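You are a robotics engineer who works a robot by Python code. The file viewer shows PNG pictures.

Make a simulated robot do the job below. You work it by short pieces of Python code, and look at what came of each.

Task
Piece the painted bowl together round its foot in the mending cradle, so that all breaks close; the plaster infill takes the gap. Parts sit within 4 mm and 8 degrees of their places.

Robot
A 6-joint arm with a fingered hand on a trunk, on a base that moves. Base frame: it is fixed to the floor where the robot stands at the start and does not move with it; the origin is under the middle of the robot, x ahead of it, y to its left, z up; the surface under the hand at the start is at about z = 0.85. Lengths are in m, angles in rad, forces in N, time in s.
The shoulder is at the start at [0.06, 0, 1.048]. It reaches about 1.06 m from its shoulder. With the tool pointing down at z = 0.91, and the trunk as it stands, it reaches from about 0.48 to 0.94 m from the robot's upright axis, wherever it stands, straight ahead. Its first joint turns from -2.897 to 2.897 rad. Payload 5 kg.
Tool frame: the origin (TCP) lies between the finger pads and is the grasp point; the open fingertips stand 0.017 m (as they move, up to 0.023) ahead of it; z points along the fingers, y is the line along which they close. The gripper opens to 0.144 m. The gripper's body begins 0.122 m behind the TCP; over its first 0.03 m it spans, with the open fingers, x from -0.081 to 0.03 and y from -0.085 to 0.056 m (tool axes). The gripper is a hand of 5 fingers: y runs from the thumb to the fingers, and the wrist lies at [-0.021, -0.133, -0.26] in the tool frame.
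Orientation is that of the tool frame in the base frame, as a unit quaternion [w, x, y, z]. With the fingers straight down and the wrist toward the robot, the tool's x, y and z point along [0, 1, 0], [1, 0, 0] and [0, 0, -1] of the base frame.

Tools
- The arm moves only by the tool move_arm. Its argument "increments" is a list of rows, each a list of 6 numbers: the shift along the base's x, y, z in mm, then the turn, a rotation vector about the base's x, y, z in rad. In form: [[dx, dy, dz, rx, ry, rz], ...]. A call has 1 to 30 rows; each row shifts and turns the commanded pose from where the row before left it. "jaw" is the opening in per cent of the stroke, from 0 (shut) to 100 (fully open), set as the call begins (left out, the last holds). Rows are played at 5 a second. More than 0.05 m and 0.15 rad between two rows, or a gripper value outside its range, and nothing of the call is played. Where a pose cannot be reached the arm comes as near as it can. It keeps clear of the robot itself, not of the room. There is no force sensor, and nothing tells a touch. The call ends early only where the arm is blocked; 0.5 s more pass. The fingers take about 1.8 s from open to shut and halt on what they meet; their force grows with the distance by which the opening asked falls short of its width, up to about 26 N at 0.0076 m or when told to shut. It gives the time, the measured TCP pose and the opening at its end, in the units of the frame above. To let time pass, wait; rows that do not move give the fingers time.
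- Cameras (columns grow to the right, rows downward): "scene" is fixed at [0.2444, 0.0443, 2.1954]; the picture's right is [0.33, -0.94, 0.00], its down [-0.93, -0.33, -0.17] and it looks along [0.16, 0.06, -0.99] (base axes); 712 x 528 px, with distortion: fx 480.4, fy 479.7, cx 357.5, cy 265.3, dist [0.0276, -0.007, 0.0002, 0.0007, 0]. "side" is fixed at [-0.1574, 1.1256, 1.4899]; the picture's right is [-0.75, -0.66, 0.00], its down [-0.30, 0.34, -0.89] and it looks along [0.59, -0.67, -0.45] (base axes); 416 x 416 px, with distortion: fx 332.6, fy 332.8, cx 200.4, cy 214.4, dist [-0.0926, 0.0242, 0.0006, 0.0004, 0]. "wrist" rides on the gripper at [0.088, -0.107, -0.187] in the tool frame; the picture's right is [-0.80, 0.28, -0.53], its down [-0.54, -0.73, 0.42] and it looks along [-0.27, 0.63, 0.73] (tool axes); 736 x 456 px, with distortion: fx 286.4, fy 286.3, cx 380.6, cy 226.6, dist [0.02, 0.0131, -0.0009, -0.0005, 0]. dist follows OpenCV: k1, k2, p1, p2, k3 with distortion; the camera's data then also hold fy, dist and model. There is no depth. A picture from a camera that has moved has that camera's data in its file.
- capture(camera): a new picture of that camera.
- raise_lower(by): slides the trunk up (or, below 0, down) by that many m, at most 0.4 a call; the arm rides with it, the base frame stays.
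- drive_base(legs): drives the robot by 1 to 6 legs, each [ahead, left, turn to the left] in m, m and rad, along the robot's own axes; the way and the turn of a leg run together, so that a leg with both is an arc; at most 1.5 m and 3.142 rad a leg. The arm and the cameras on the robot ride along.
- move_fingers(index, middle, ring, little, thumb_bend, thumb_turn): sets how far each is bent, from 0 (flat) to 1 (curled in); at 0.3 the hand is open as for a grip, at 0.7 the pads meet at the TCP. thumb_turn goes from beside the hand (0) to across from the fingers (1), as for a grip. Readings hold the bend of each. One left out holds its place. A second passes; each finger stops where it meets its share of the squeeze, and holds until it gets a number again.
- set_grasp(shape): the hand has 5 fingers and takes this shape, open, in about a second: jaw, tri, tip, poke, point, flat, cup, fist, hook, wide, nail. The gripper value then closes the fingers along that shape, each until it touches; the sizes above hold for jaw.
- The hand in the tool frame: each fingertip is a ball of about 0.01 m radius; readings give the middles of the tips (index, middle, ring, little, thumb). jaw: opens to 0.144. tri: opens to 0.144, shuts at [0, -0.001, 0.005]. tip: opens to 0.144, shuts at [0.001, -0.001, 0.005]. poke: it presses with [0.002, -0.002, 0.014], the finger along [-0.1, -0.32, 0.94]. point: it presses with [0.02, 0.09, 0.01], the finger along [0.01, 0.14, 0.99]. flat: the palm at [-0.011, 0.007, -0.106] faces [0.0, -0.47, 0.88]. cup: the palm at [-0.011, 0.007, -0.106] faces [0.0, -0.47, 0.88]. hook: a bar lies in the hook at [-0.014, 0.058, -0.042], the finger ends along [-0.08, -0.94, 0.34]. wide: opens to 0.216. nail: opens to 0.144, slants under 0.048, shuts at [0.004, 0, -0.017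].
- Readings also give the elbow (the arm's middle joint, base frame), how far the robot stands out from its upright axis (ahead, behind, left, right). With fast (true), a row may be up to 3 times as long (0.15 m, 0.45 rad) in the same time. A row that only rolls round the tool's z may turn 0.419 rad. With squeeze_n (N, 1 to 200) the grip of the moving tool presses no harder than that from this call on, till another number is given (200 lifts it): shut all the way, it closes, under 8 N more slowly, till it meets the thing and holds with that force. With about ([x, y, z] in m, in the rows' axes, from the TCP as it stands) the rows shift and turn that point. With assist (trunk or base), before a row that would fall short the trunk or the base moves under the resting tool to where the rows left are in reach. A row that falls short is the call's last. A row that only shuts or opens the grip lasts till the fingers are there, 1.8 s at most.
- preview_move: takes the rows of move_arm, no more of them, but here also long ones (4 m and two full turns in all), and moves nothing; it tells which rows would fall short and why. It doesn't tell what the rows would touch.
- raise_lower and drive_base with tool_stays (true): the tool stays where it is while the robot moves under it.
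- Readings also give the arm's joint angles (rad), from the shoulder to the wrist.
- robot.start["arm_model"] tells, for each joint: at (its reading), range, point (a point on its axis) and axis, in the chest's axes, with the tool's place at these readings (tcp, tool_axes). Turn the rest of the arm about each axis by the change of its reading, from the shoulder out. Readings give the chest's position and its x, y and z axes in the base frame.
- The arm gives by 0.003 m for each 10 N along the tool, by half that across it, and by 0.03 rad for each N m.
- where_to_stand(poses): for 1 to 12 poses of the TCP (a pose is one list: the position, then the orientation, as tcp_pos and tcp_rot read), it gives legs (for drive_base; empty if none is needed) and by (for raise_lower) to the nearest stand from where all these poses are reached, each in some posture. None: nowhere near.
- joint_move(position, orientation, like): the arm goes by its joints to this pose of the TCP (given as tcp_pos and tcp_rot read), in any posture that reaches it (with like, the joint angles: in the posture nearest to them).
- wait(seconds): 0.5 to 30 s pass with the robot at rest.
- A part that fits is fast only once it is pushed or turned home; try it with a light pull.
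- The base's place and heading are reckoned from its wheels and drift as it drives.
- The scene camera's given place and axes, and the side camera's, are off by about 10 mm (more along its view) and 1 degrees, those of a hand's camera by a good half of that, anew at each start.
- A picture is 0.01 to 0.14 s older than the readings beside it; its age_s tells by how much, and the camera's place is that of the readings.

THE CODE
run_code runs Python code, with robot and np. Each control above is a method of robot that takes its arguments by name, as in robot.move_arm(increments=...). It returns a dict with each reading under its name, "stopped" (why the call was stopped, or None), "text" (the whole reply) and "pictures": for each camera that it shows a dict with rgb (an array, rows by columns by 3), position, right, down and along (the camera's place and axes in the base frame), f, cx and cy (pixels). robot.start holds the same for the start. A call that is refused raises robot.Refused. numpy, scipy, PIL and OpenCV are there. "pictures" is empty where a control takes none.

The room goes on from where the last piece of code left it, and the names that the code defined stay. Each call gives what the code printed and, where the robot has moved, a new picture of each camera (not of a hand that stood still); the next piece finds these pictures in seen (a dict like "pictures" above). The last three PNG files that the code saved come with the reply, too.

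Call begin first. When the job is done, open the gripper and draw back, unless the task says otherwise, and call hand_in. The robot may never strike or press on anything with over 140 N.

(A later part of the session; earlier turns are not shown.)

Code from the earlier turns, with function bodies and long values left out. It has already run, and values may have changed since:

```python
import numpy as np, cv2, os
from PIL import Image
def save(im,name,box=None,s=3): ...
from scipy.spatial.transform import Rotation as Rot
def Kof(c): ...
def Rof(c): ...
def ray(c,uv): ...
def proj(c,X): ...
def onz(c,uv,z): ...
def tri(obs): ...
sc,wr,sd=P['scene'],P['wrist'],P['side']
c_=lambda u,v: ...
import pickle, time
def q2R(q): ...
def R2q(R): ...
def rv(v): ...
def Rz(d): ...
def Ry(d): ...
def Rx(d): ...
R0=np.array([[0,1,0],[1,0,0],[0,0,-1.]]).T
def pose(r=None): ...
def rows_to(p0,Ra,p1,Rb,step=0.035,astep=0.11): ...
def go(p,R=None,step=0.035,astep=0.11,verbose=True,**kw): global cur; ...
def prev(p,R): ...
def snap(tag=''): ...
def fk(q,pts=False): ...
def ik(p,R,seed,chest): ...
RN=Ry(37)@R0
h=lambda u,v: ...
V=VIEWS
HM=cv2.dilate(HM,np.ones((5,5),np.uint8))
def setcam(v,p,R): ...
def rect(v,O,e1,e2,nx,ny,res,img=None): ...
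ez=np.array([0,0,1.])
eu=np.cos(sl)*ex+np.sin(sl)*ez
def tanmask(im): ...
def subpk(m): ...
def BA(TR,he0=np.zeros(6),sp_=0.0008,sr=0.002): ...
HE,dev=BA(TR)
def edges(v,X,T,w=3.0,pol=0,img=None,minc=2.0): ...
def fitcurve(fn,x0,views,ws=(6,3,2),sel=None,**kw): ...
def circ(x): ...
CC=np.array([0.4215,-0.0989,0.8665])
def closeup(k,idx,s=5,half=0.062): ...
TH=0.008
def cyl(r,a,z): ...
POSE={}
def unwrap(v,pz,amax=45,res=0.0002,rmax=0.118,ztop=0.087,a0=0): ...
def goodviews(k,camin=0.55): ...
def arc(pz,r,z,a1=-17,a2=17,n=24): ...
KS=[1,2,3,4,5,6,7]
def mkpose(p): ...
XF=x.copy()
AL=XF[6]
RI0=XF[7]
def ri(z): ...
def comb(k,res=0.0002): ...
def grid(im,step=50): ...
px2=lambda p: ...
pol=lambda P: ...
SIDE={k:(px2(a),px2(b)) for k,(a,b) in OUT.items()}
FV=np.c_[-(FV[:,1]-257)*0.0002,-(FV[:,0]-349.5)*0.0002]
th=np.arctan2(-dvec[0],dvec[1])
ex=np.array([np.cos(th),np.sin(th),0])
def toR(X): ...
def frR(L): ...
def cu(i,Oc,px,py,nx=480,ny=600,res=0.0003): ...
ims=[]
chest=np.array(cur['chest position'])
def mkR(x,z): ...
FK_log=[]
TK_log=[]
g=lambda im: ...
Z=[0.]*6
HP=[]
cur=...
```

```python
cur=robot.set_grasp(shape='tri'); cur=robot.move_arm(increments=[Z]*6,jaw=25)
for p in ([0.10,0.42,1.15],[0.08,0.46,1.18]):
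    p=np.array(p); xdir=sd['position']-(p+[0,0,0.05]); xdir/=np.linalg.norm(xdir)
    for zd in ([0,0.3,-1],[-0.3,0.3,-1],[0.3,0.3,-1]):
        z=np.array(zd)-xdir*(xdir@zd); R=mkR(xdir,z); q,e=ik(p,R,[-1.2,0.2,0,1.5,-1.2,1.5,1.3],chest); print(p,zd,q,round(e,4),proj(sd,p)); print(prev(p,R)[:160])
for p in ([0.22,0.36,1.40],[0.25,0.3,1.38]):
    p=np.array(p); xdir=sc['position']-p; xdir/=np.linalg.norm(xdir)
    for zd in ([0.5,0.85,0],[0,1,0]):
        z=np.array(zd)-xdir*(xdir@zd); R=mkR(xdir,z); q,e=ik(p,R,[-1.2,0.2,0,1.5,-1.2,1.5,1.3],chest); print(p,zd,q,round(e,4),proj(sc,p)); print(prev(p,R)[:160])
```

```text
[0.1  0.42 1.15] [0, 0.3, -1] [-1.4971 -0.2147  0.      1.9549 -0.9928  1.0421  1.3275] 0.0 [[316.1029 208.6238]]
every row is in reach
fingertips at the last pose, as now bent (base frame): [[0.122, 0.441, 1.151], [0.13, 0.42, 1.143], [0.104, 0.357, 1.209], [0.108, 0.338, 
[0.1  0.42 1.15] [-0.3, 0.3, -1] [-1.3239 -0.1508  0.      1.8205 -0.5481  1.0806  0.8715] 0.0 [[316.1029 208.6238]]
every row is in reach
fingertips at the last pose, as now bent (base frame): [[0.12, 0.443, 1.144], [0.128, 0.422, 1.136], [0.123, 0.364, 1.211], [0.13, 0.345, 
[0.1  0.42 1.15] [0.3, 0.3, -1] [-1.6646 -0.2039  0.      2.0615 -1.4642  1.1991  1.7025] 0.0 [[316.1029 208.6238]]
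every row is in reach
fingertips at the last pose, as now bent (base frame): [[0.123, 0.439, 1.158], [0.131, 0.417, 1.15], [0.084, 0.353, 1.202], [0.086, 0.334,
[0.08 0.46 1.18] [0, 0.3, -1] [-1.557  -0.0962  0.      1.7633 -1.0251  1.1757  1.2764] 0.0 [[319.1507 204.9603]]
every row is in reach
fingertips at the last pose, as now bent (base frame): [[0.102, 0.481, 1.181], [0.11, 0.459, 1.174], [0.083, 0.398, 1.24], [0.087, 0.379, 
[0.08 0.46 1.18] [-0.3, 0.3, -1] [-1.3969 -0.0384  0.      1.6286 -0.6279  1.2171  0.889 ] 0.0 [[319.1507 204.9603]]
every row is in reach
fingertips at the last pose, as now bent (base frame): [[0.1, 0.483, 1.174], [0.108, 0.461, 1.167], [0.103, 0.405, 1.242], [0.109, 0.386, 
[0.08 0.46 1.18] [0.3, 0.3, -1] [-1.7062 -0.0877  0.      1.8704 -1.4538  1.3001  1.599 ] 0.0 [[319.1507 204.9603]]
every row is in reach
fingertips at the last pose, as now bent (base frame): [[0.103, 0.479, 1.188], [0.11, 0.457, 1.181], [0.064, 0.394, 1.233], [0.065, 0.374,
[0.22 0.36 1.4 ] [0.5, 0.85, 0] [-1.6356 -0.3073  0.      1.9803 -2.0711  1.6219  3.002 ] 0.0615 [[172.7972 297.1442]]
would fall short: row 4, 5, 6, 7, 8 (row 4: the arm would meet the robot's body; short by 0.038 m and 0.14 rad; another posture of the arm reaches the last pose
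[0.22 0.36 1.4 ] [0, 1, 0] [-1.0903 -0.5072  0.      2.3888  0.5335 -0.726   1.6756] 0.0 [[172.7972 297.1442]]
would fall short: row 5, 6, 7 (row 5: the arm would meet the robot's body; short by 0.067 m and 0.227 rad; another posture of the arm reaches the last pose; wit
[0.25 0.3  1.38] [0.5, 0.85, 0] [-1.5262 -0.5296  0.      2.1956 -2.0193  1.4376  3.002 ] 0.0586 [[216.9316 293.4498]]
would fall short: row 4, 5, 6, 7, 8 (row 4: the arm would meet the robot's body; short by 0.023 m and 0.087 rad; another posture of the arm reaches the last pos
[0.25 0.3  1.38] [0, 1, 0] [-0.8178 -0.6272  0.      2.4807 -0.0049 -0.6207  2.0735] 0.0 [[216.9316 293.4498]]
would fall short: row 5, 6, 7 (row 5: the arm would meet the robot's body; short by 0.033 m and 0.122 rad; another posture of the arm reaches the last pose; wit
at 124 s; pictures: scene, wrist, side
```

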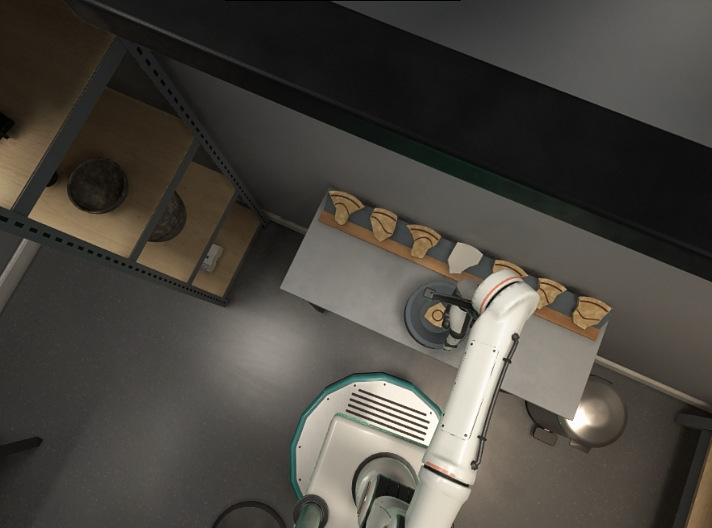

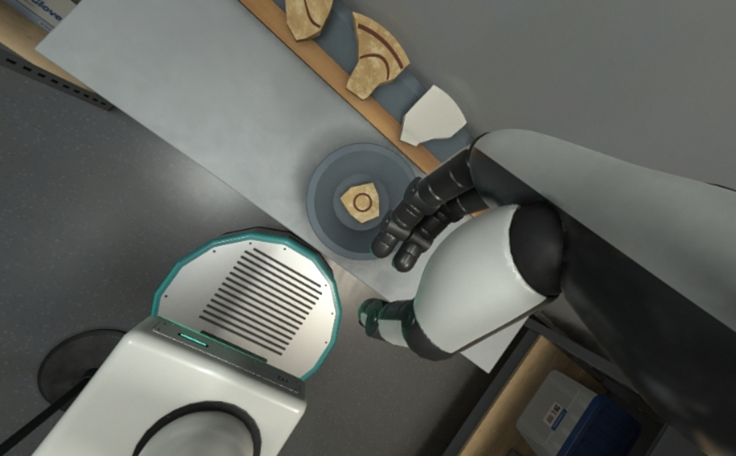

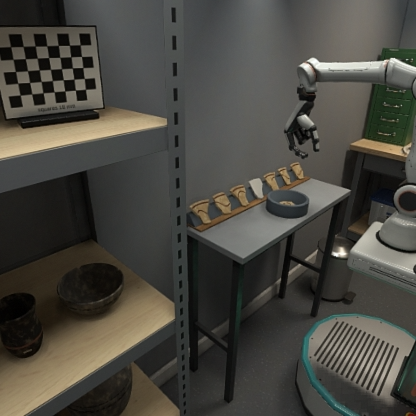

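```python
p=np.array([0.10,0.44,1.16]); xdir=sd['position']-(p+[0,0,0.05]); xdir/=np.linalg.norm(xdir); zd=np.array([-0.3,0.3,-1]); Rp=mkR(xdir,zd-xdir*(xdir@zd))
go([0.32,0.22,1.14],Ry(20)@R0); go(p,Rp)
PR=[]
def prof():
    r=robot.capture(camera='side'); c=dict(r['pictures']['side']); c['hm']=np.zeros((416,416),np.uint8); tp,tR=pose(r); PR.append((c,tp,tR,np.array(r['fingertips'])))
for j in (35,20,4):
    cur=robot.move_arm(increments=[Z]*6,jaw=j); prof()
cur=robot.set_grasp(shape='nail')
for j in (25,4):
    cur=robot.move_arm(increments=[Z]*8,jaw=j); prof()
cur=robot.set_grasp(shape='tri'); cur=robot.move_arm(increments=[Z]*6,jaw=25)
def showprof(c,tp,tR,tips,off=(0,0)):
    O_=tp+tR@np.array([0.012,-0.01+off[0],-0.07+off[1]])
    im,_=rect(c,O_,tR[:,1],tR[:,2],500,560,0.0004); im=(255*(im/255.)**0.55).astype(np.uint8)
    f=lambda y,z:(int(round(249.5+(y+0.01)/0.0004)),int(round(279.5+(z+0.07)/0.0004)))
    for y in np.arange(-0.1,0.09,0.02):
        for z in np.arange(-0.18,0.04,0.02): cv2.circle(im,f(y,z),3 if abs(y)+abs(z)<1e-6 else 1,(0,255,255),-1)
    for t in tips[[0,4]]: cv2.circle(im,f(t[1],t[2]),25,(255,0,0),1)
    return im
ims=[showprof(*a) for a in PR]
Image.fromarray(np.vstack([np.hstack(ims[:3]),np.hstack(ims[3:]+[ims[0]*0])])).save('a.png')
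```

```text
at [0.3197 0.2204 1.1394] err mm [-0.3  0.4 -0.6] deg [-0.   0.2 -0.1] q [-0.757, -0.007, 0.0, 1.604, -0.679, 1.593, 0.318] t 126.7
at [0.1021 0.4383 1.1592] err mm [ 2.1 -1.7 -0.8] deg [-0.2 -0.1 -0.2] q [-1.326, -0.098, 0.0, 1.74, -0.562, 1.115, 0.855] t 129.5
Traceback (most recent call last):
  File "code28", line 8, in <module>
    cur=robot.move_arm(increments=[Z]*6,jaw=j); prof()
                                                ~~~~^^
  File "code28", line 6, in prof
    r=robot.capture(camera='side'); c=dict(r['pictures']['side']); c['hm']=np.zeros((416,416),np.uint8); tp,tR=pose(r); PR.append((c,tp,tR,np.array(r['fingertips'])))
                                                                                                               ~~~~^^^
  File "code3", line 14, in pose
    return np.array(r['tcp_pos'],float),q2R(r['tcp_rot'])
                    ~^^^^^^^^^^^
KeyError: 'tcp_pos'
at 131 s; pictures: scene, wrist, side
```

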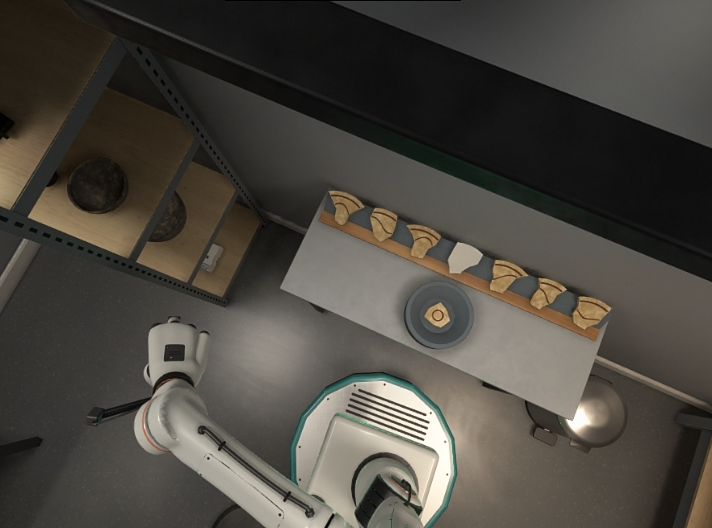

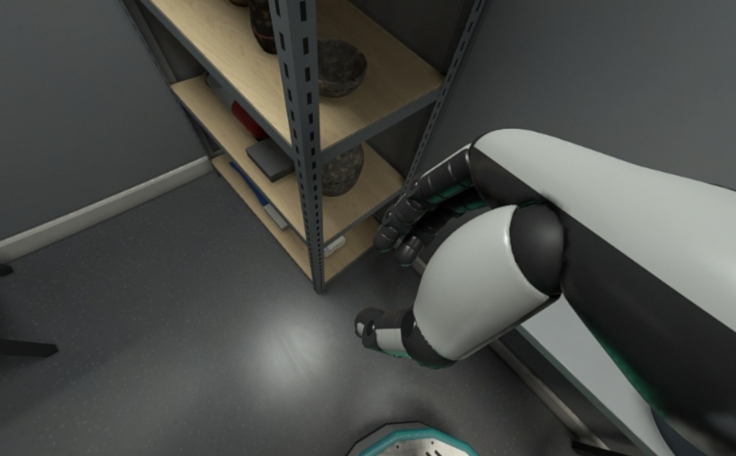

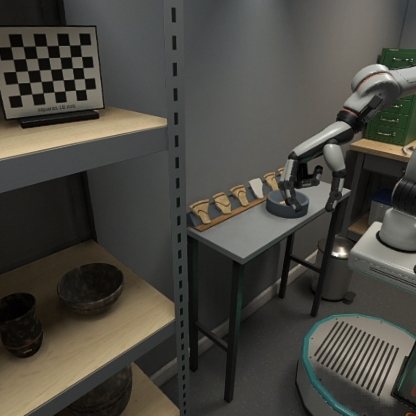

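```python
PR=[]
def prof():
    r=robot.capture(camera='side'); c=dict(r['pictures']['side']); c['hm']=np.zeros((416,416),np.uint8); tp,tR=pose(); PR.append((c,tp,tR,np.array(cur['fingertips'])))
for j in (35,20,4):
    cur=robot.move_arm(increments=[Z]*6,jaw=j); prof()
cur=robot.set_grasp(shape='nail')
for j in (25,4):
    cur=robot.move_arm(increments=[Z]*8,jaw=j); prof()
cur=robot.set_grasp(shape='tri'); cur=robot.move_arm(increments=[Z]*6,jaw=25)
def showprof(c,tp,tR,tips,off=(0,0)):
    O_=tp+tR@np.array([0.012,-0.01+off[0],-0.07+off[1]])
    im,_=rect(c,O_,tR[:,1],tR[:,2],500,560,0.0004); im=(255*(im/255.)**0.55).astype(np.uint8)
    f=lambda y,z:(int(round(249.5+(y+0.01)/0.0004)),int(round(279.5+(z+0.07)/0.0004)))
    for y in np.arange(-0.1,0.09,0.02):
        for z in np.arange(-0.18,0.04,0.02): cv2.circle(im,f(y,z),3 if abs(y)+abs(z)<1e-6 else 1,(0,255,255),-1)
    for t in tips[[0,4]]: cv2.circle(im,f(t[1],t[2]),25,(255,0,0),1)
    return im
ims=[showprof(*a) for a in PR]
Image.fromarray(np.vstack([np.hstack(ims[:3]),np.hstack(ims[3:]+[ims[0]*0])])).save('a.png')
```

```text
at 148 s; pictures: scene, wrist, side, a.png
```

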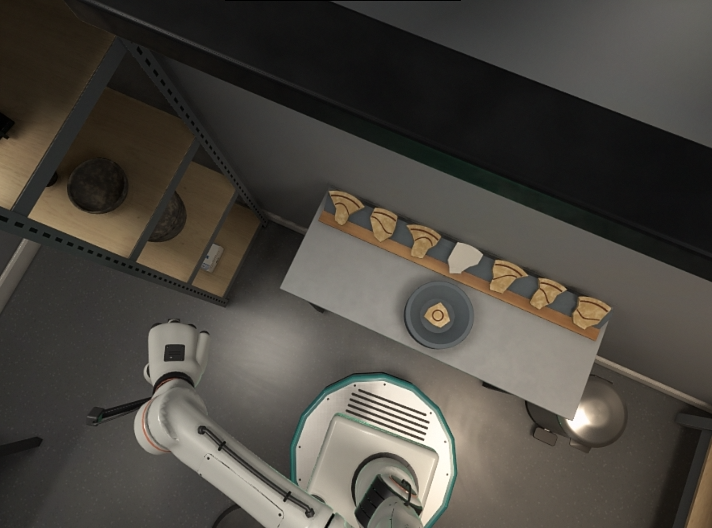

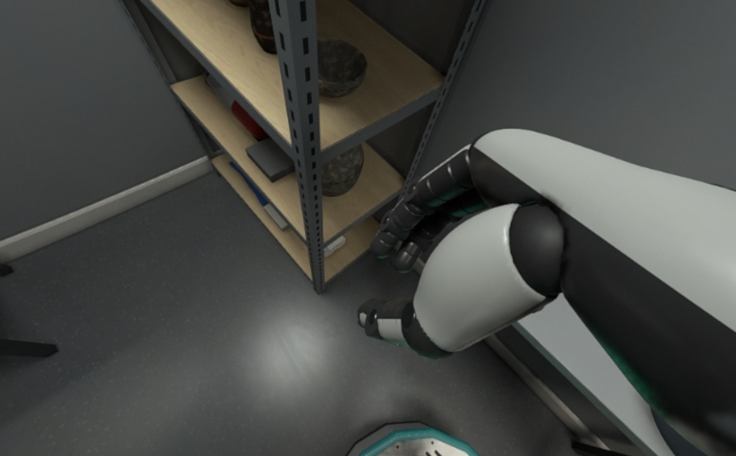

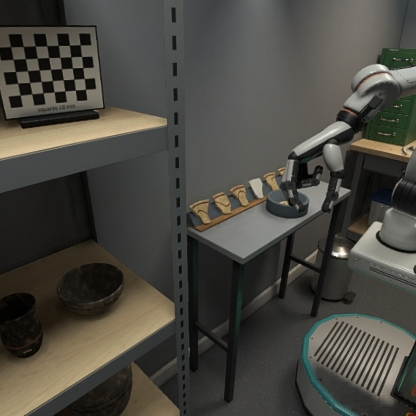

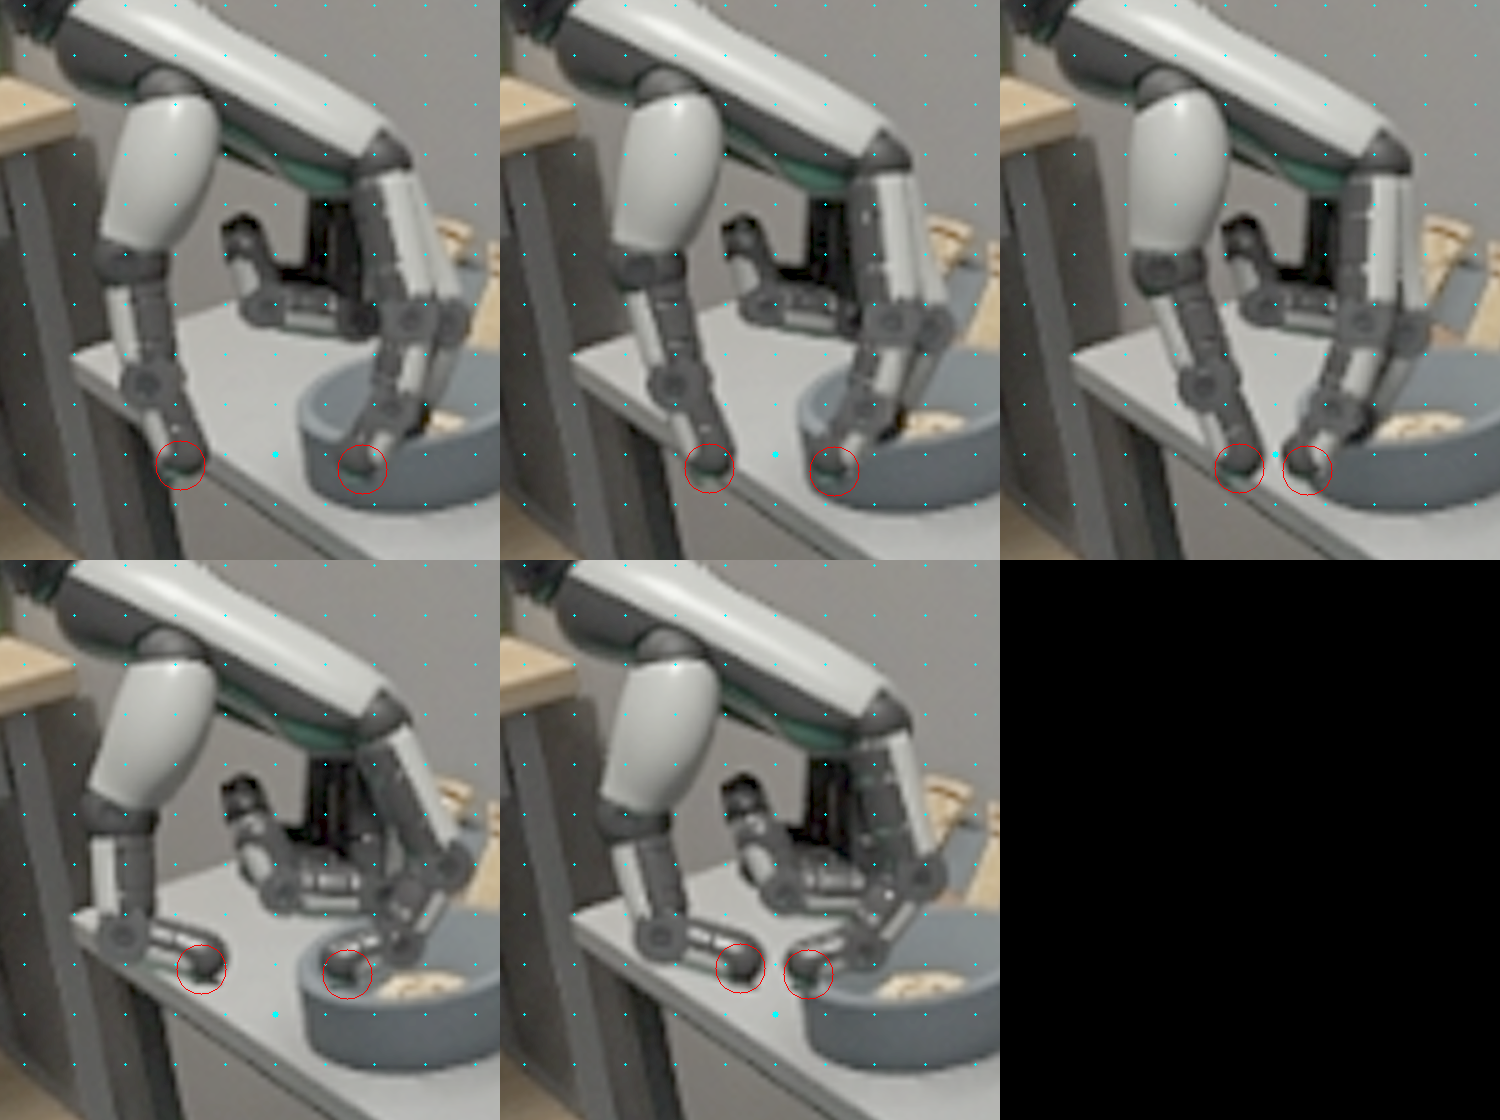

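```python
RO0=0.0460; RT=0.0998; ZT=0.0754
zin=lambda r:np.clip((r-RI0)*np.tan(AL),TH,ZT)
zout=lambda r:np.clip((r-RO0)*np.tan(AL),0,None)
def outline(k,step=0.002):
    L,R=SIDE[k]; a1=np.arctan2(R[0,1],R[0,0]); a2=np.arctan2(L[0,1],L[0,0])
    a=np.linspace(a1,a2,14)[1:-1]
    poly=np.vstack([L,R[::-1],np.c_[RT*np.cos(a),RT*np.sin(a)],L[:1]]); out=[]
    for p,q in zip(poly[:-1],poly[1:]):
        n=max(1,int(np.linalg.norm(q-p)/step)); out+= [p+(q-p)*t for t in np.arange(n)/n]
    return np.array(out)
def wire(k):
    o=outline(k); r=np.hypot(*o.T); return np.c_[o,zin(r)],np.c_[o,zout(r)]
def crop_overlay(v,Oc,up,items,half=0.062,N=480,gam=0.8):
    d=Oc-v['position']; dist=np.linalg.norm(d); d/=dist; e1=np.cross(d,up); e1/=np.linalg.norm(e1); e2=np.cross(d,e1); res=2*half/N
    im,_=rect(v,Oc,e1,e2,N,N,res); im=(255*(im/255.)**gam).astype(np.uint8)
    for X,col in items:
        q=X-v['position']; t=dist/(q@d); xy=np.c_[q@e1*t,q@e2*t]/res+(N-1)/2
        for a in xy: cv2.circle(im,(int(round(a[0]*16)),int(round(a[1]*16))),12,col,-1,cv2.LINE_AA,4)
    return im
def W(k,pz):
    a,b=wire(k); return [(a@pz[1].T+pz[0],(0,90,255)),(b@pz[1].T+pz[0],(255,0,0))]
ims=[crop_overlay(V[i],POSE[k][0]+POSE[k][1]@[0.068,0,0.042],eu,W(k,POSE[k])) for k,i in [(4,2),(4,7),(4,16),(3,7),(3,17),(5,9),(7,10),(2,9),(6,14)]]
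Image.fromarray(np.vstack([np.hstack(ims[i:i+3]) for i in (0,3,6)])).save('a.png')
```

```text
at 148 s; pictures: a.png
```

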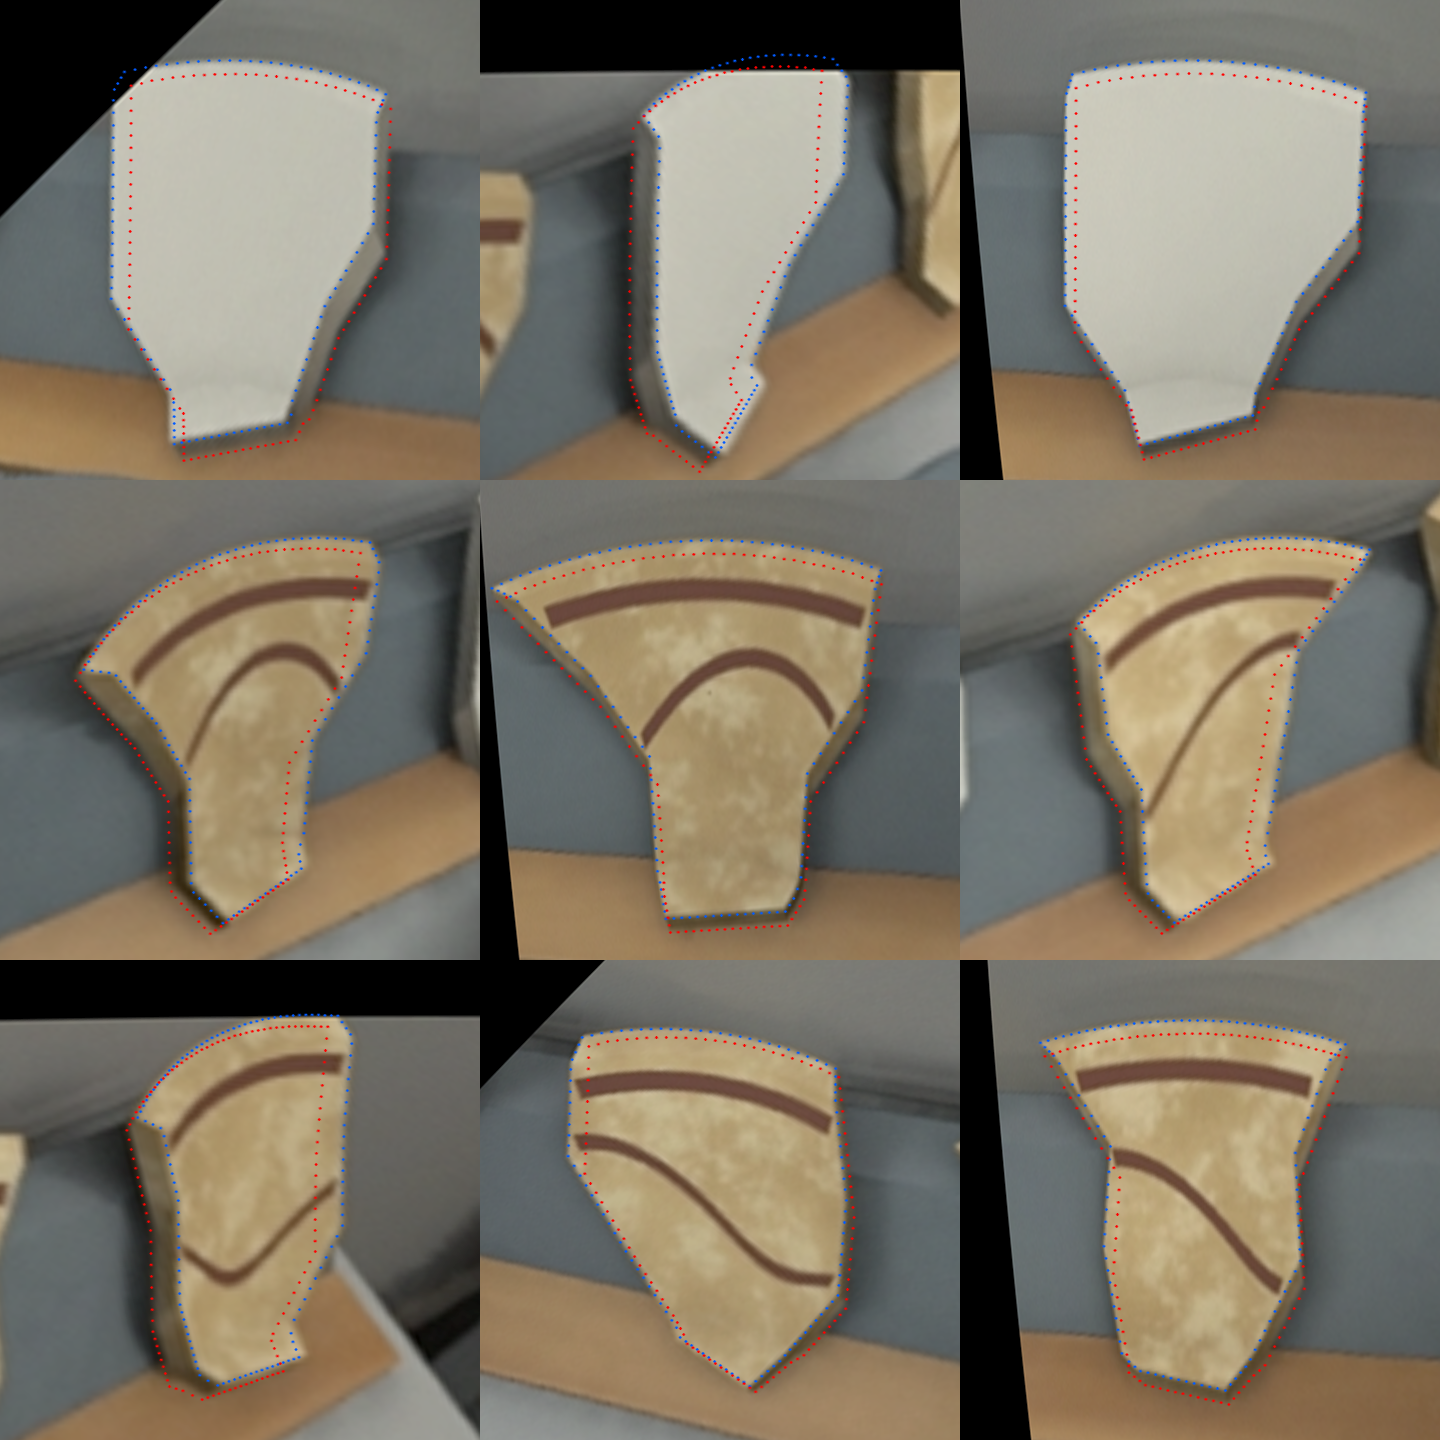

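```python
import io
RO0=0.0435
TOE={k:(SIDE[k][0][-1],SIDE[k][1][-1]) for k in KS}
# centres of mass
from matplotlib.path import Path as _P
```

```text
Traceback (most recent call last):
  File "code31", line 6, in <module>
    from matplotlib.path import Path as _P
ModuleNotFoundError: No module named 'matplotlib'
at 148 s; pictures: none, as the robot has not moved
```

```python
RO0=0.0435
TOE={k:(SIDE[k][0][-1],SIDE[k][1][-1]) for k in KS}
COM={}
for k in KS:
    m=np.zeros((600,700),np.uint8); o=outline(k); cv2.fillPoly(m,[np.c_[(0.07-o[:,1])/0.0002,(0.118-o[:,0])/0.0002].round().astype(np.int32)],1)
    jj,ii=np.nonzero(m); x=0.118-jj*0.0002; y=0.07-ii*0.0002; r=np.hypot(x,y); w=zin(r)-np.minimum(zout(r),ZT)
    COM[k]=np.array([np.average(a,weights=w) for a in (x,y,(zin(r)+zout(r))/2)]); print(k,COM[k],'vol cm3',w.sum()*0.04)
def chain(a):
    f=lambda v:np.interp(a,[0.0,0.013,0.024,0.035,0.082],v)
    idx=np.array([[a,0.006],[f([.010,.0235,.038,.0485,.082]),-0.017],[f([.026,.037,.0485,.0555,.075]),-0.052],[0.045,-0.117]])
    thb=np.array([[-a-0.002,0.005],[f([-.015,-.0275,-.039,-.051,-.085]),-0.028],[f([-.037,-.044,-.050,-.056,-.07]),-0.073],[-0.038,-0.14]])
    return idx,thb
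def t2w(P,tau):
    c,s=np.cos(np.radians(tau)),np.sin(np.radians(tau)); return np.c_[P[:,0]*c-P[:,1]*s,-P[:,0]*s-P[:,1]*c]
def dens(P,n=30): return np.vstack([np.linspace(a,b,n) for a,b in zip(P[:-1],P[1:])])
PROF=np.array([[0.031,0],[RO0,0],[0.1003,ZT-0.001],[0.0998,ZT],[0.0933,ZT],[0.0418,TH],[0.031,TH],[0.031,0]])
def sherd2d(b,piv=0.031):
    c,s=np.cos(np.radians(b)),np.sin(np.radians(b)); P=PROF-[piv,0]; return np.c_[P[:,0]*c-P[:,1]*s+piv,P[:,0]*s+P[:,1]*c]
RACK=dens(np.array([[0.0477,0.0035],[0.0821,0.0433],[0.0975,0.047],[0.0975,0]]))
from scipy.spatial.distance import cdist
from scipy.optimize import brentq
def stage(b,tau,dep=0.015,gap=0.0,tgap=0.002):
    Sd=sherd2d(b); Sp=dens(Sd,80); rim=Sd[2]; a=0.02
    for it in range(6):
        idx,thb=chain(a); I=t2w(idx,tau)
        def tipat(ang): return rim+np.hypot(dep,0.0098)*np.array([np.cos(ang),np.sin(ang)])
        fd=lambda ang:cdist(dens(I[:3]-I[0]+tipat(ang)),Sp).min()-0.0098-gap
        lo=np.radians(-127+b); ang=brentq(fd,lo,np.radians(-5))
        tcp=tipat(ang)-I[0]
        def ft(a_): return cdist(dens(t2w(chain(a_)[1],tau)[:2]+tipat(ang)-t2w(chain(a_)[0],tau)[0]),Sp).min()-0.010-tgap
        aa=np.linspace(0.05,0.009,83); a=next((x for x in aa if ft(x)<0),0.009)
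    idx,thb=chain(a); I=t2w(idx,tau); tcp=tipat(ang)-I[0]; I=I+tcp; T=t2w(thb,tau)+tcp
    return dict(tcp=tcp,a=a,I=I,T=T,S=Sd,wall=0.131-(I[:,0]+[.01,.009,.01,.013]).max(),rack=cdist(dens(I[:2]),RACK).min()-0.01)
ST=[(0,-20,0.002),(0,-20,0),(4,-16,0),(8,-12,0),(12,-8,0),(16,-4,0),(20,0,0),(24,3,0),(27,6,0)]
im=np.full((900,1500,3),255,np.uint8)
for n,(b,tau,gp) in enumerate(ST):
    s=stage(b,tau,gap=gp); print(b,tau,'tcp',s['tcp'],'a',round(s['a'],4),'tip',s['I'][0],'wall',round(s['wall'],4),'rack',round(s['rack'],4))
    ox,oy=(n%5)*300+20,(n//5)*450+430; f=lambda P:np.c_[ox+P[:,0]*2000,oy-P[:,1]*2000].round().astype(np.int32)
    cv2.fillPoly(im,[f(s['S'])],(200,160,80)); cv2.polylines(im,[f(RACK),f(np.array([[0.131,0.2],[0.131,0],[0,0]]))],False,(0,0,0),1)
    cv2.polylines(im,[f(s['I']),f(s['T'])],False,(120,120,160),39)
Image.fromarray(im).save('a.png')
```

```text
1 [ 0.0702 -0.0011  0.044 ] vol cm3 37.88799691658386
2 [ 0.0677 -0.0005  0.0404] vol cm3 38.15154020944031
3 [0.0689 0.0001 0.0423] vol cm3 37.65181658299642
4 [ 0.0676 -0.0005  0.0406] vol cm3 39.464183904559604
5 [ 0.068  -0.0007  0.0409] vol cm3 38.126365064313795
6 [0.0687 0.0003 0.0405] vol cm3 31.4437661150026
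7 [ 0.0675 -0.0004  0.0404] vol cm3 40.571975351898935
0 -20 tcp [0.0791 0.0543] a 0.03 tip [0.1093 0.0589] wall 0.0076 rack 0.0068
0 -20 tcp [0.0778 0.0535] a 0.029 tip [0.1071 0.0578] wall 0.0098 rack 0.0044
4 -16 tcp [0.0768 0.0615] a 0.023 tip [0.1006 0.0621] wall 0.0129 rack 0.0054
8 -12 tcp [0.0746 0.0681] a 0.019 tip [0.0944 0.0662] wall 0.0149 rack 0.0094
12 -8 tcp [0.0712 0.0736] a 0.016 tip [0.0879 0.0698] wall 0.0173 rack 0.0145
16 -4 tcp [0.0664 0.0781] a 0.014 tip [0.0808 0.0731] wall 0.0148 rack 0.0193
20 0 tcp [0.0625 0.0824] a 0.013 tip [0.0755 0.0764] wall 0.0105 rack 0.0237
24 3 tcp [0.0574 0.086 ] a 0.013 tip [0.0701 0.0793] wall 0.0095 rack 0.0279
27 6 tcp [0.0541 0.0885] a 0.0125 tip [0.0659 0.0812] wall 0.0069 rack 0.0312
at 148 s; pictures: a.png
```

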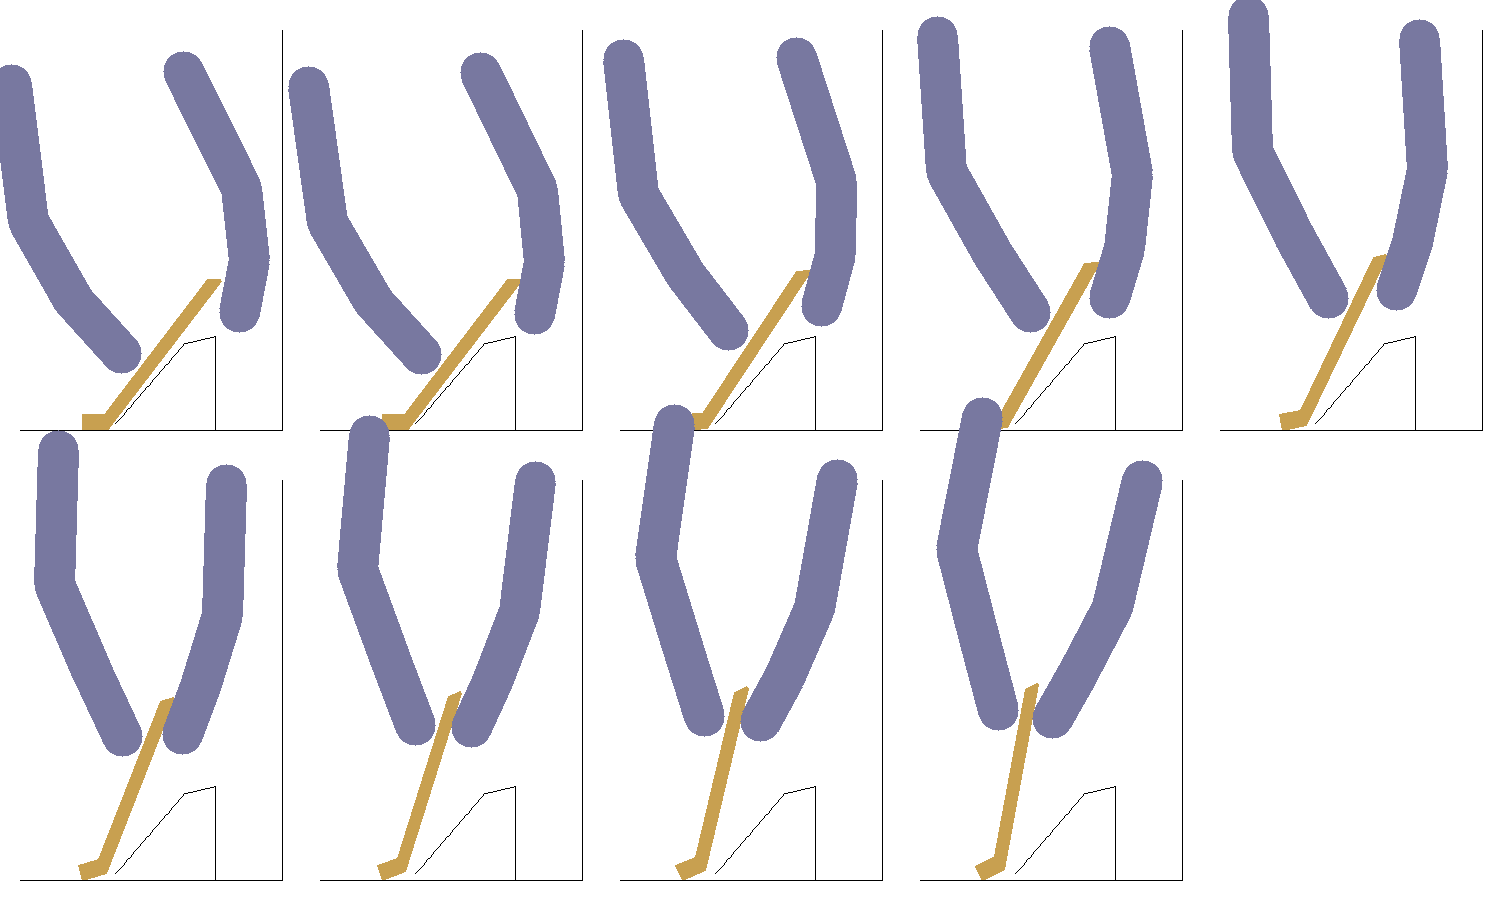

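```python
YAW=np.degrees(th)
AZ={2:-12.05,3:-63.0,7:-115.6,1:-170.5,4:137.0,6:88.6,5:42.65}
def Rt(tau,yaw=None): return Rz(YAW if yaw is None else yaw)@Ry(tau)@R0
chest=np.array([-0.0988,-0.1105,1.046])
for dz in (0,-0.15,-0.3):
    print('trunk',dz)
    for k in KS:
        q=np.array([0,0.1,0,1.8,0,1.0,0]); out=[]
        for tau,u,z in [(37,0.0,0.12),(20,0.03,0.11),(6,0.054,0.0885),(-4,0.066,0.078),(-12,0.075,0.068),(-20,0.079,0.054),(-20,0.079,0.11)]:
            p=POSE[k][0]+ex*u+ez*z; q,e=ik(p,Rt(tau),q,chest+[0,0,dz]); out.append('(%.2f %.2f %.2f%s)'%(q[1],q[4],q[5],'!' if e>1e-4 else ''))
        p=CC+Rz(AZ[k])@[0.0875,0,0.063]; q,e=ik(p,Rt(37,AZ[k]),[0,0.1,0,1.6,-0.4,1.5,-0.4-np.radians(AZ[k])],chest+[0,0,dz])
        print(k,' '.join(out),'place',q.round(2),round(e,4))
```

```text
trunk 0
1 (0.92 -0.61 1.89) (0.70 -0.56 1.36) (0.60 -0.69 0.97) (0.55 -0.93 0.77) (0.54 -1.25 0.68) (0.55 -1.66 0.69) (0.47 -1.51 0.72) place [-0.03 -0.25  0.    2.37 -0.33  1.2   2.68] 0.0
2 (0.67 -0.50 1.66) (0.50 -0.47 1.19) (0.42 -0.59 0.80) (0.38 -0.88 0.57) (0.37 -1.33 0.48) (0.38 -1.90 0.54) (0.29 -1.65 0.53) place [ 0.07  0.48  0.    1.49 -0.39  1.38 -0.25] 0.0
3 (0.54 -0.46 1.57) (0.39 -0.39 1.10) (0.30 -0.43 0.68) (0.26 -0.69 0.40) (0.25 -1.40 0.27) (0.27 -2.29 0.39) (0.17 -1.89 0.32) place [ 0.24  0.29  0.    1.77 -0.36  1.28  0.51] 0.0
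4 (0.49 -0.45 1.54) (0.34 -0.30 1.06) (0.25 -0.21 0.62) (0.21 -0.21 0.30) (0.20 -1.18 0.05) (0.22 0.27 -0.29) (0.11 0.46 -0.13) place [-0.31 -0.04  0.    2.17 -0.33  1.19 -2.41] 0.0
5 (0.51 -0.46 1.55) (0.36 -0.23 1.08) (0.27 0.02 0.64) (0.23 0.36 0.35) (0.22 1.31 0.18) (0.24 2.37 0.34) (0.14 1.96 0.24) place [-0.15  0.46  0.    1.53 -0.39  1.37 -0.98] 0.0
6 (0.61 -0.48 1.62) (0.45 -0.18 1.14) (0.36 0.15 0.74) (0.32 0.57 0.50) (0.31 1.17 0.40) (0.33 1.80 0.48) (0.24 1.50 0.45) place [-0.3   0.26  0.    1.81 -0.35  1.27 -1.6 ] 0.0
7 (0.79 -0.55 1.77) (0.61 -0.18 1.27) (0.52 0.18 0.89) (0.47 0.56 0.69) (0.46 0.98 0.60) (0.47 1.43 0.63) (0.39 1.23 0.64) place [ 0.27 -0.03  0.    2.16 -0.33  1.19  1.43] 0.0
trunk -0.15
1 (0.97 -0.94 2.45!) (1.06 -1.00 2.28!) (1.09 -1.00 2.05!) (1.11 -1.04 1.91!) (1.14 -1.09 1.81!) (1.17 -1.18 1.73!) (1.10 -1.17 1.76!) place [-0.03 -0.37  0.    2.09 -0.52  1.7   2.49] 0.0
2 (0.76 -0.84 2.29) (0.49 -0.62 1.64) (0.34 -0.61 1.18) (0.26 -0.71 0.90) (0.21 -0.90 0.72) (0.18 -1.27 0.59) (0.15 -1.10 0.67) place [ 0.07  0.42  0.    1.21 -0.57  1.83 -0.43] 0.0
3 (0.56 -0.71 2.09) (0.35 -0.53 1.53) (0.21 -0.47 1.08) (0.13 -0.51 0.77) (0.08 -0.67 0.54) (0.05 -1.13 0.36) (0.01 -0.87 0.46) place [ 0.24  0.19  0.    1.52 -0.53  1.72  0.34] 0.0
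4 (0.49 -0.68 2.04) (0.30 -0.45 1.50) (0.16 -0.31 1.03) (0.07 -0.24 0.71) (0.02 -0.22 0.44) (-0.01 -0.39 0.16) (-0.06 -0.26 0.32) place [-0.31 -0.16  0.    1.91 -0.5   1.67 -2.58] 0.0
5 (0.52 -0.69 2.06) (0.32 -0.39 1.51) (0.18 -0.16 1.05) (0.10 0.03 0.74) (0.05 0.26 0.49) (0.01 0.84 0.27) (-0.03 0.49 0.39) place [-0.15  0.39  0.    1.25 -0.57  1.81 -1.16] 0.0
6 (0.65 -0.76 2.17) (0.42 -0.36 1.59) (0.28 -0.06 1.13) (0.20 0.20 0.84) (0.15 0.50 0.64) (0.12 0.98 0.50) (0.08 0.74 0.59) place [-0.3   0.16  0.    1.56 -0.52  1.71 -1.77] 0.0
7 (0.97 -1.01 2.54!) (0.64 -0.39 1.76) (0.46 -0.03 1.28) (0.37 0.25 1.00) (0.32 0.54 0.83) (0.29 0.92 0.72) (0.26 0.75 0.80) place [ 0.27 -0.15  0.    1.9  -0.5   1.67  1.25] 0.0
trunk -0.3
1 (0.79 -1.00 2.55!) (0.79 -0.96 2.22!) (0.82 -0.98 2.00!) (0.93 -1.07 1.97!) (0.95 -1.11 1.87!) (0.98 -1.17 1.79!) (0.91 -1.16 1.78!) place [-0.03 -0.31  0.    1.68 -0.79  2.22  2.21] 0.0
2 (0.77 -1.26 2.84!) (0.75 -1.02 2.38!) (0.87 -1.05 2.24!) (0.88 -1.03 2.09!) (0.90 -1.04 1.98!) (0.92 -1.07 1.88!) (0.85 -1.06 1.88!) place [ 0.07  0.6   0.    0.55 -1.09  2.64 -0.95] 0.0
3 (0.69 -1.29 2.86!) (0.62 -0.92 2.30) (0.29 -0.60 1.56) (0.15 -0.55 1.20) (0.06 -0.57 0.94) (-0.02 -0.68 0.68) (-0.00 -0.64 0.83) place [ 0.24  0.27  0.    1.05 -0.84  2.3   0.02] 0.0
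4 (0.65 -1.29 2.86!) (0.49 -0.76 2.15) (0.22 -0.46 1.51) (0.09 -0.35 1.15) (0.00 -0.29 0.87) (-0.08 -0.25 0.58) (-0.07 -0.27 0.74) place [-0.31 -0.12  0.    1.5  -0.77  2.19 -2.85] 0.0
5 (0.67 -1.29 2.86!) (0.53 -0.72 2.20) (0.25 -0.35 1.53) (0.11 -0.17 1.17) (0.03 -0.01 0.90) (-0.06 0.20 0.63) (-0.04 0.10 0.78) place [-0.15  0.55  0.    0.64 -1.02  2.55 -1.62] 0.0
6 (0.73 -1.30 2.86!) (0.74 -0.82 2.43!) (0.85 -0.63 2.28!) (0.87 -0.46 2.12!) (0.88 -0.34 2.00!) (0.90 -0.21 1.90!) (0.84 -0.22 1.91!) place [-0.3   0.23  0.    1.1  -0.83  2.28 -2.08] 0.0
7 (0.78 -1.12 2.67!) (0.77 -0.67 2.29!) (0.89 -0.46 2.16) (0.91 -0.29 2.02!) (0.93 -0.15 1.91!) (0.96 -0.01 1.82!) (0.89 -0.02 1.83!) place [ 0.27 -0.11  0.    1.49 -0.77  2.19  0.98] 0.0
at 148 s; pictures: none, as the robot has not moved
```

```python
# hand-eye
cpt=np.mean([v['tR'].T@(v['p0']-v['tp']) for v in V],0); cRt=Rot.from_matrix([v['tR'].T@v['R0'] for v in V]).mean().as_matrix()
CPT=cpt+cRt@HE[:3]; CRT=cRt@rv(HE[3:]); print(cpt,CPT)
def wcam(r=None):
    r=r or cur
    c=dict(r['pictures']['wrist']) if 'wrist' in r.get('pictures',{}) else dict(robot.capture(camera='wrist')['pictures']['wrist'])
    U,_,Vt=np.linalg.svd(Rof(c)); R=U@Vt; p=np.array(c['position'])
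    c['tR']=R@cRt.T; c['tp']=p-c['tR']@cpt
    setcam(c,p+R@HE[:3],R@rv(HE[3:])); c['g']=cv2.cvtColor(c['rgb'],cv2.COLOR_RGB2GRAY).astype(np.float32); c['hm']=HM; c['tips']=np.array(cur['fingertips'])
    return c
def rvec(R): return Rot.from_matrix(R).as_rotvec()
CMD=None
def mv(path,step=0.03,astep=0.1,show=True,hold=0,**kw):
    global CMD,cur
    rows=[]; p0,Ra=CMD
    for p,R in path:
        rows+=rows_to(p0,Ra,p,R,step,astep); p0,Ra=np.array(p,float),R
    rows+=[Z]*hold
    for i in range(0,len(rows),30):
        cur=robot.move_arm(increments=rows[i:i+30],**kw)
        if cur['stopped']:
            print('STOPPED',cur['stopped']); CMD=pose(); raise RuntimeError('stopped')
    CMD=(p0,Ra)
    if show: stat()
def stat():
    p,R=pose(); print('t %.0f'%cur['time'],'err mm',((p-CMD[0])*1000).round(1),'deg',np.degrees(rvec(R@CMD[1].T)).round(1),'w',cur['gripper_width'],'q',cur['joint angles'])
cur=robot.set_grasp(shape='tip'); cur=robot.move_arm(increments=[Z]*6,jaw=34)
print(cur['pictures'].keys())
CMD=pose()
mv([([0.32,0.22,1.14],Ry(20)@R0),([0.42,-0.11,1.12],Rt(20)),(POSE[7][0]+ex*0.0+ez*0.17,Rt(-5))])
E=[]
for d in [(0,0,0),(2,0,0),(4,0,0),(4,2,0),(4,2,-2),(2,2,-2),(0,0,0),(0,0,-20),(0,0,0)]:
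    mv([(POSE[7][0]+ez*0.17+np.array(d)*1e-3,Rt(-5))]); c=wcam(); print('     cam',((c['tp']-CMD[0])*1000).round(1),np.degrees(rvec(c['tR']@CMD[1].T)).round(2))
```

```text
[ 0.0882 -0.1076 -0.1878] [ 0.0881 -0.1138 -0.1854]
dict_keys([])
t 160 err mm [-2.5 -0.4  1.6] deg [0.7 0.3 0.3] w 0.0497 q [0.771, 0.239, 0.0, 1.686, 0.463, 0.874, -1.33]
t 161 err mm [-3.4  2.2  3.3] deg [0.5 0.3 0.2] w 0.0497 q [0.768, 0.23, 0.0, 1.696, 0.464, 0.864, -1.325]
     cam [-1.4  2.3  1.6] [0.49 0.15 0.25]
t 161 err mm [-3.7  1.7  0.5] deg [0.6 0.4 0.2] w 0.0497 q [0.766, 0.236, 0.0, 1.691, 0.463, 0.864, -1.321]
     cam [-2.4  1.7  1.3] [0.58 0.36 0.25]
t 162 err mm [-3.1  2.2  2.7] deg [0.6 0.2 0.1] w 0.0497 q [0.763, 0.239, 0.0, 1.688, 0.461, 0.864, -1.318]
     cam [-3.   1.5  1.7] [0.59 0.19 0.18]
t 162 err mm [-1.8  1.8  1.1] deg [0.5 0.3 0.2] w 0.0497 q [0.759, 0.237, 0.0, 1.689, 0.461, 0.86, -1.312]
     cam [-0.2  0.8  1.9] [0.52 0.18 0.17]
t 163 err mm [-2.6  2.3  2. ] deg [0.5 0.3 0.2] w 0.0497 q [0.759, 0.237, 0.0, 1.693, 0.464, 0.855, -1.314]
     cam [-2.1  2.3  1.8] [0.56 0.19 0.11]
t 164 err mm [-2.1  0.9  1.1] deg [0.5 0.1 0.2] w 0.0497 q [0.763, 0.236, 0.0, 1.698, 0.469, 0.855, -1.323]
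     cam [-0.9  1.6  1.1] [0.43 0.11 0.18]
t 164 err mm [-2.1  1.3  1.7] deg [0.5 0.1 0.2] w 0.0497 q [0.768, 0.23, 0.0, 1.696, 0.466, 0.864, -1.325]
     cam [-1.4  1.4  1.3] [0.49 0.16 0.24]
t 165 err mm [-2.4  1.3  0.5] deg [0.6 0.2 0.3] w 0.0497 q [0.768, 0.251, 0.0, 1.724, 0.51, 0.824, -1.358]
     cam [-1.3  0.4  1.3] [0.59 0.17 0.26]
t 165 err mm [-4.7  2.5  1.2] deg [0.5 0.1 0.2] w 0.0497 q [0.768, 0.229, 0.0, 1.702, 0.468, 0.86, -1.326]
     cam [-1.8  1.7 -0.2] [0.37 0.15 0.13]
at 165 s; pictures: scene, wrist, side
```

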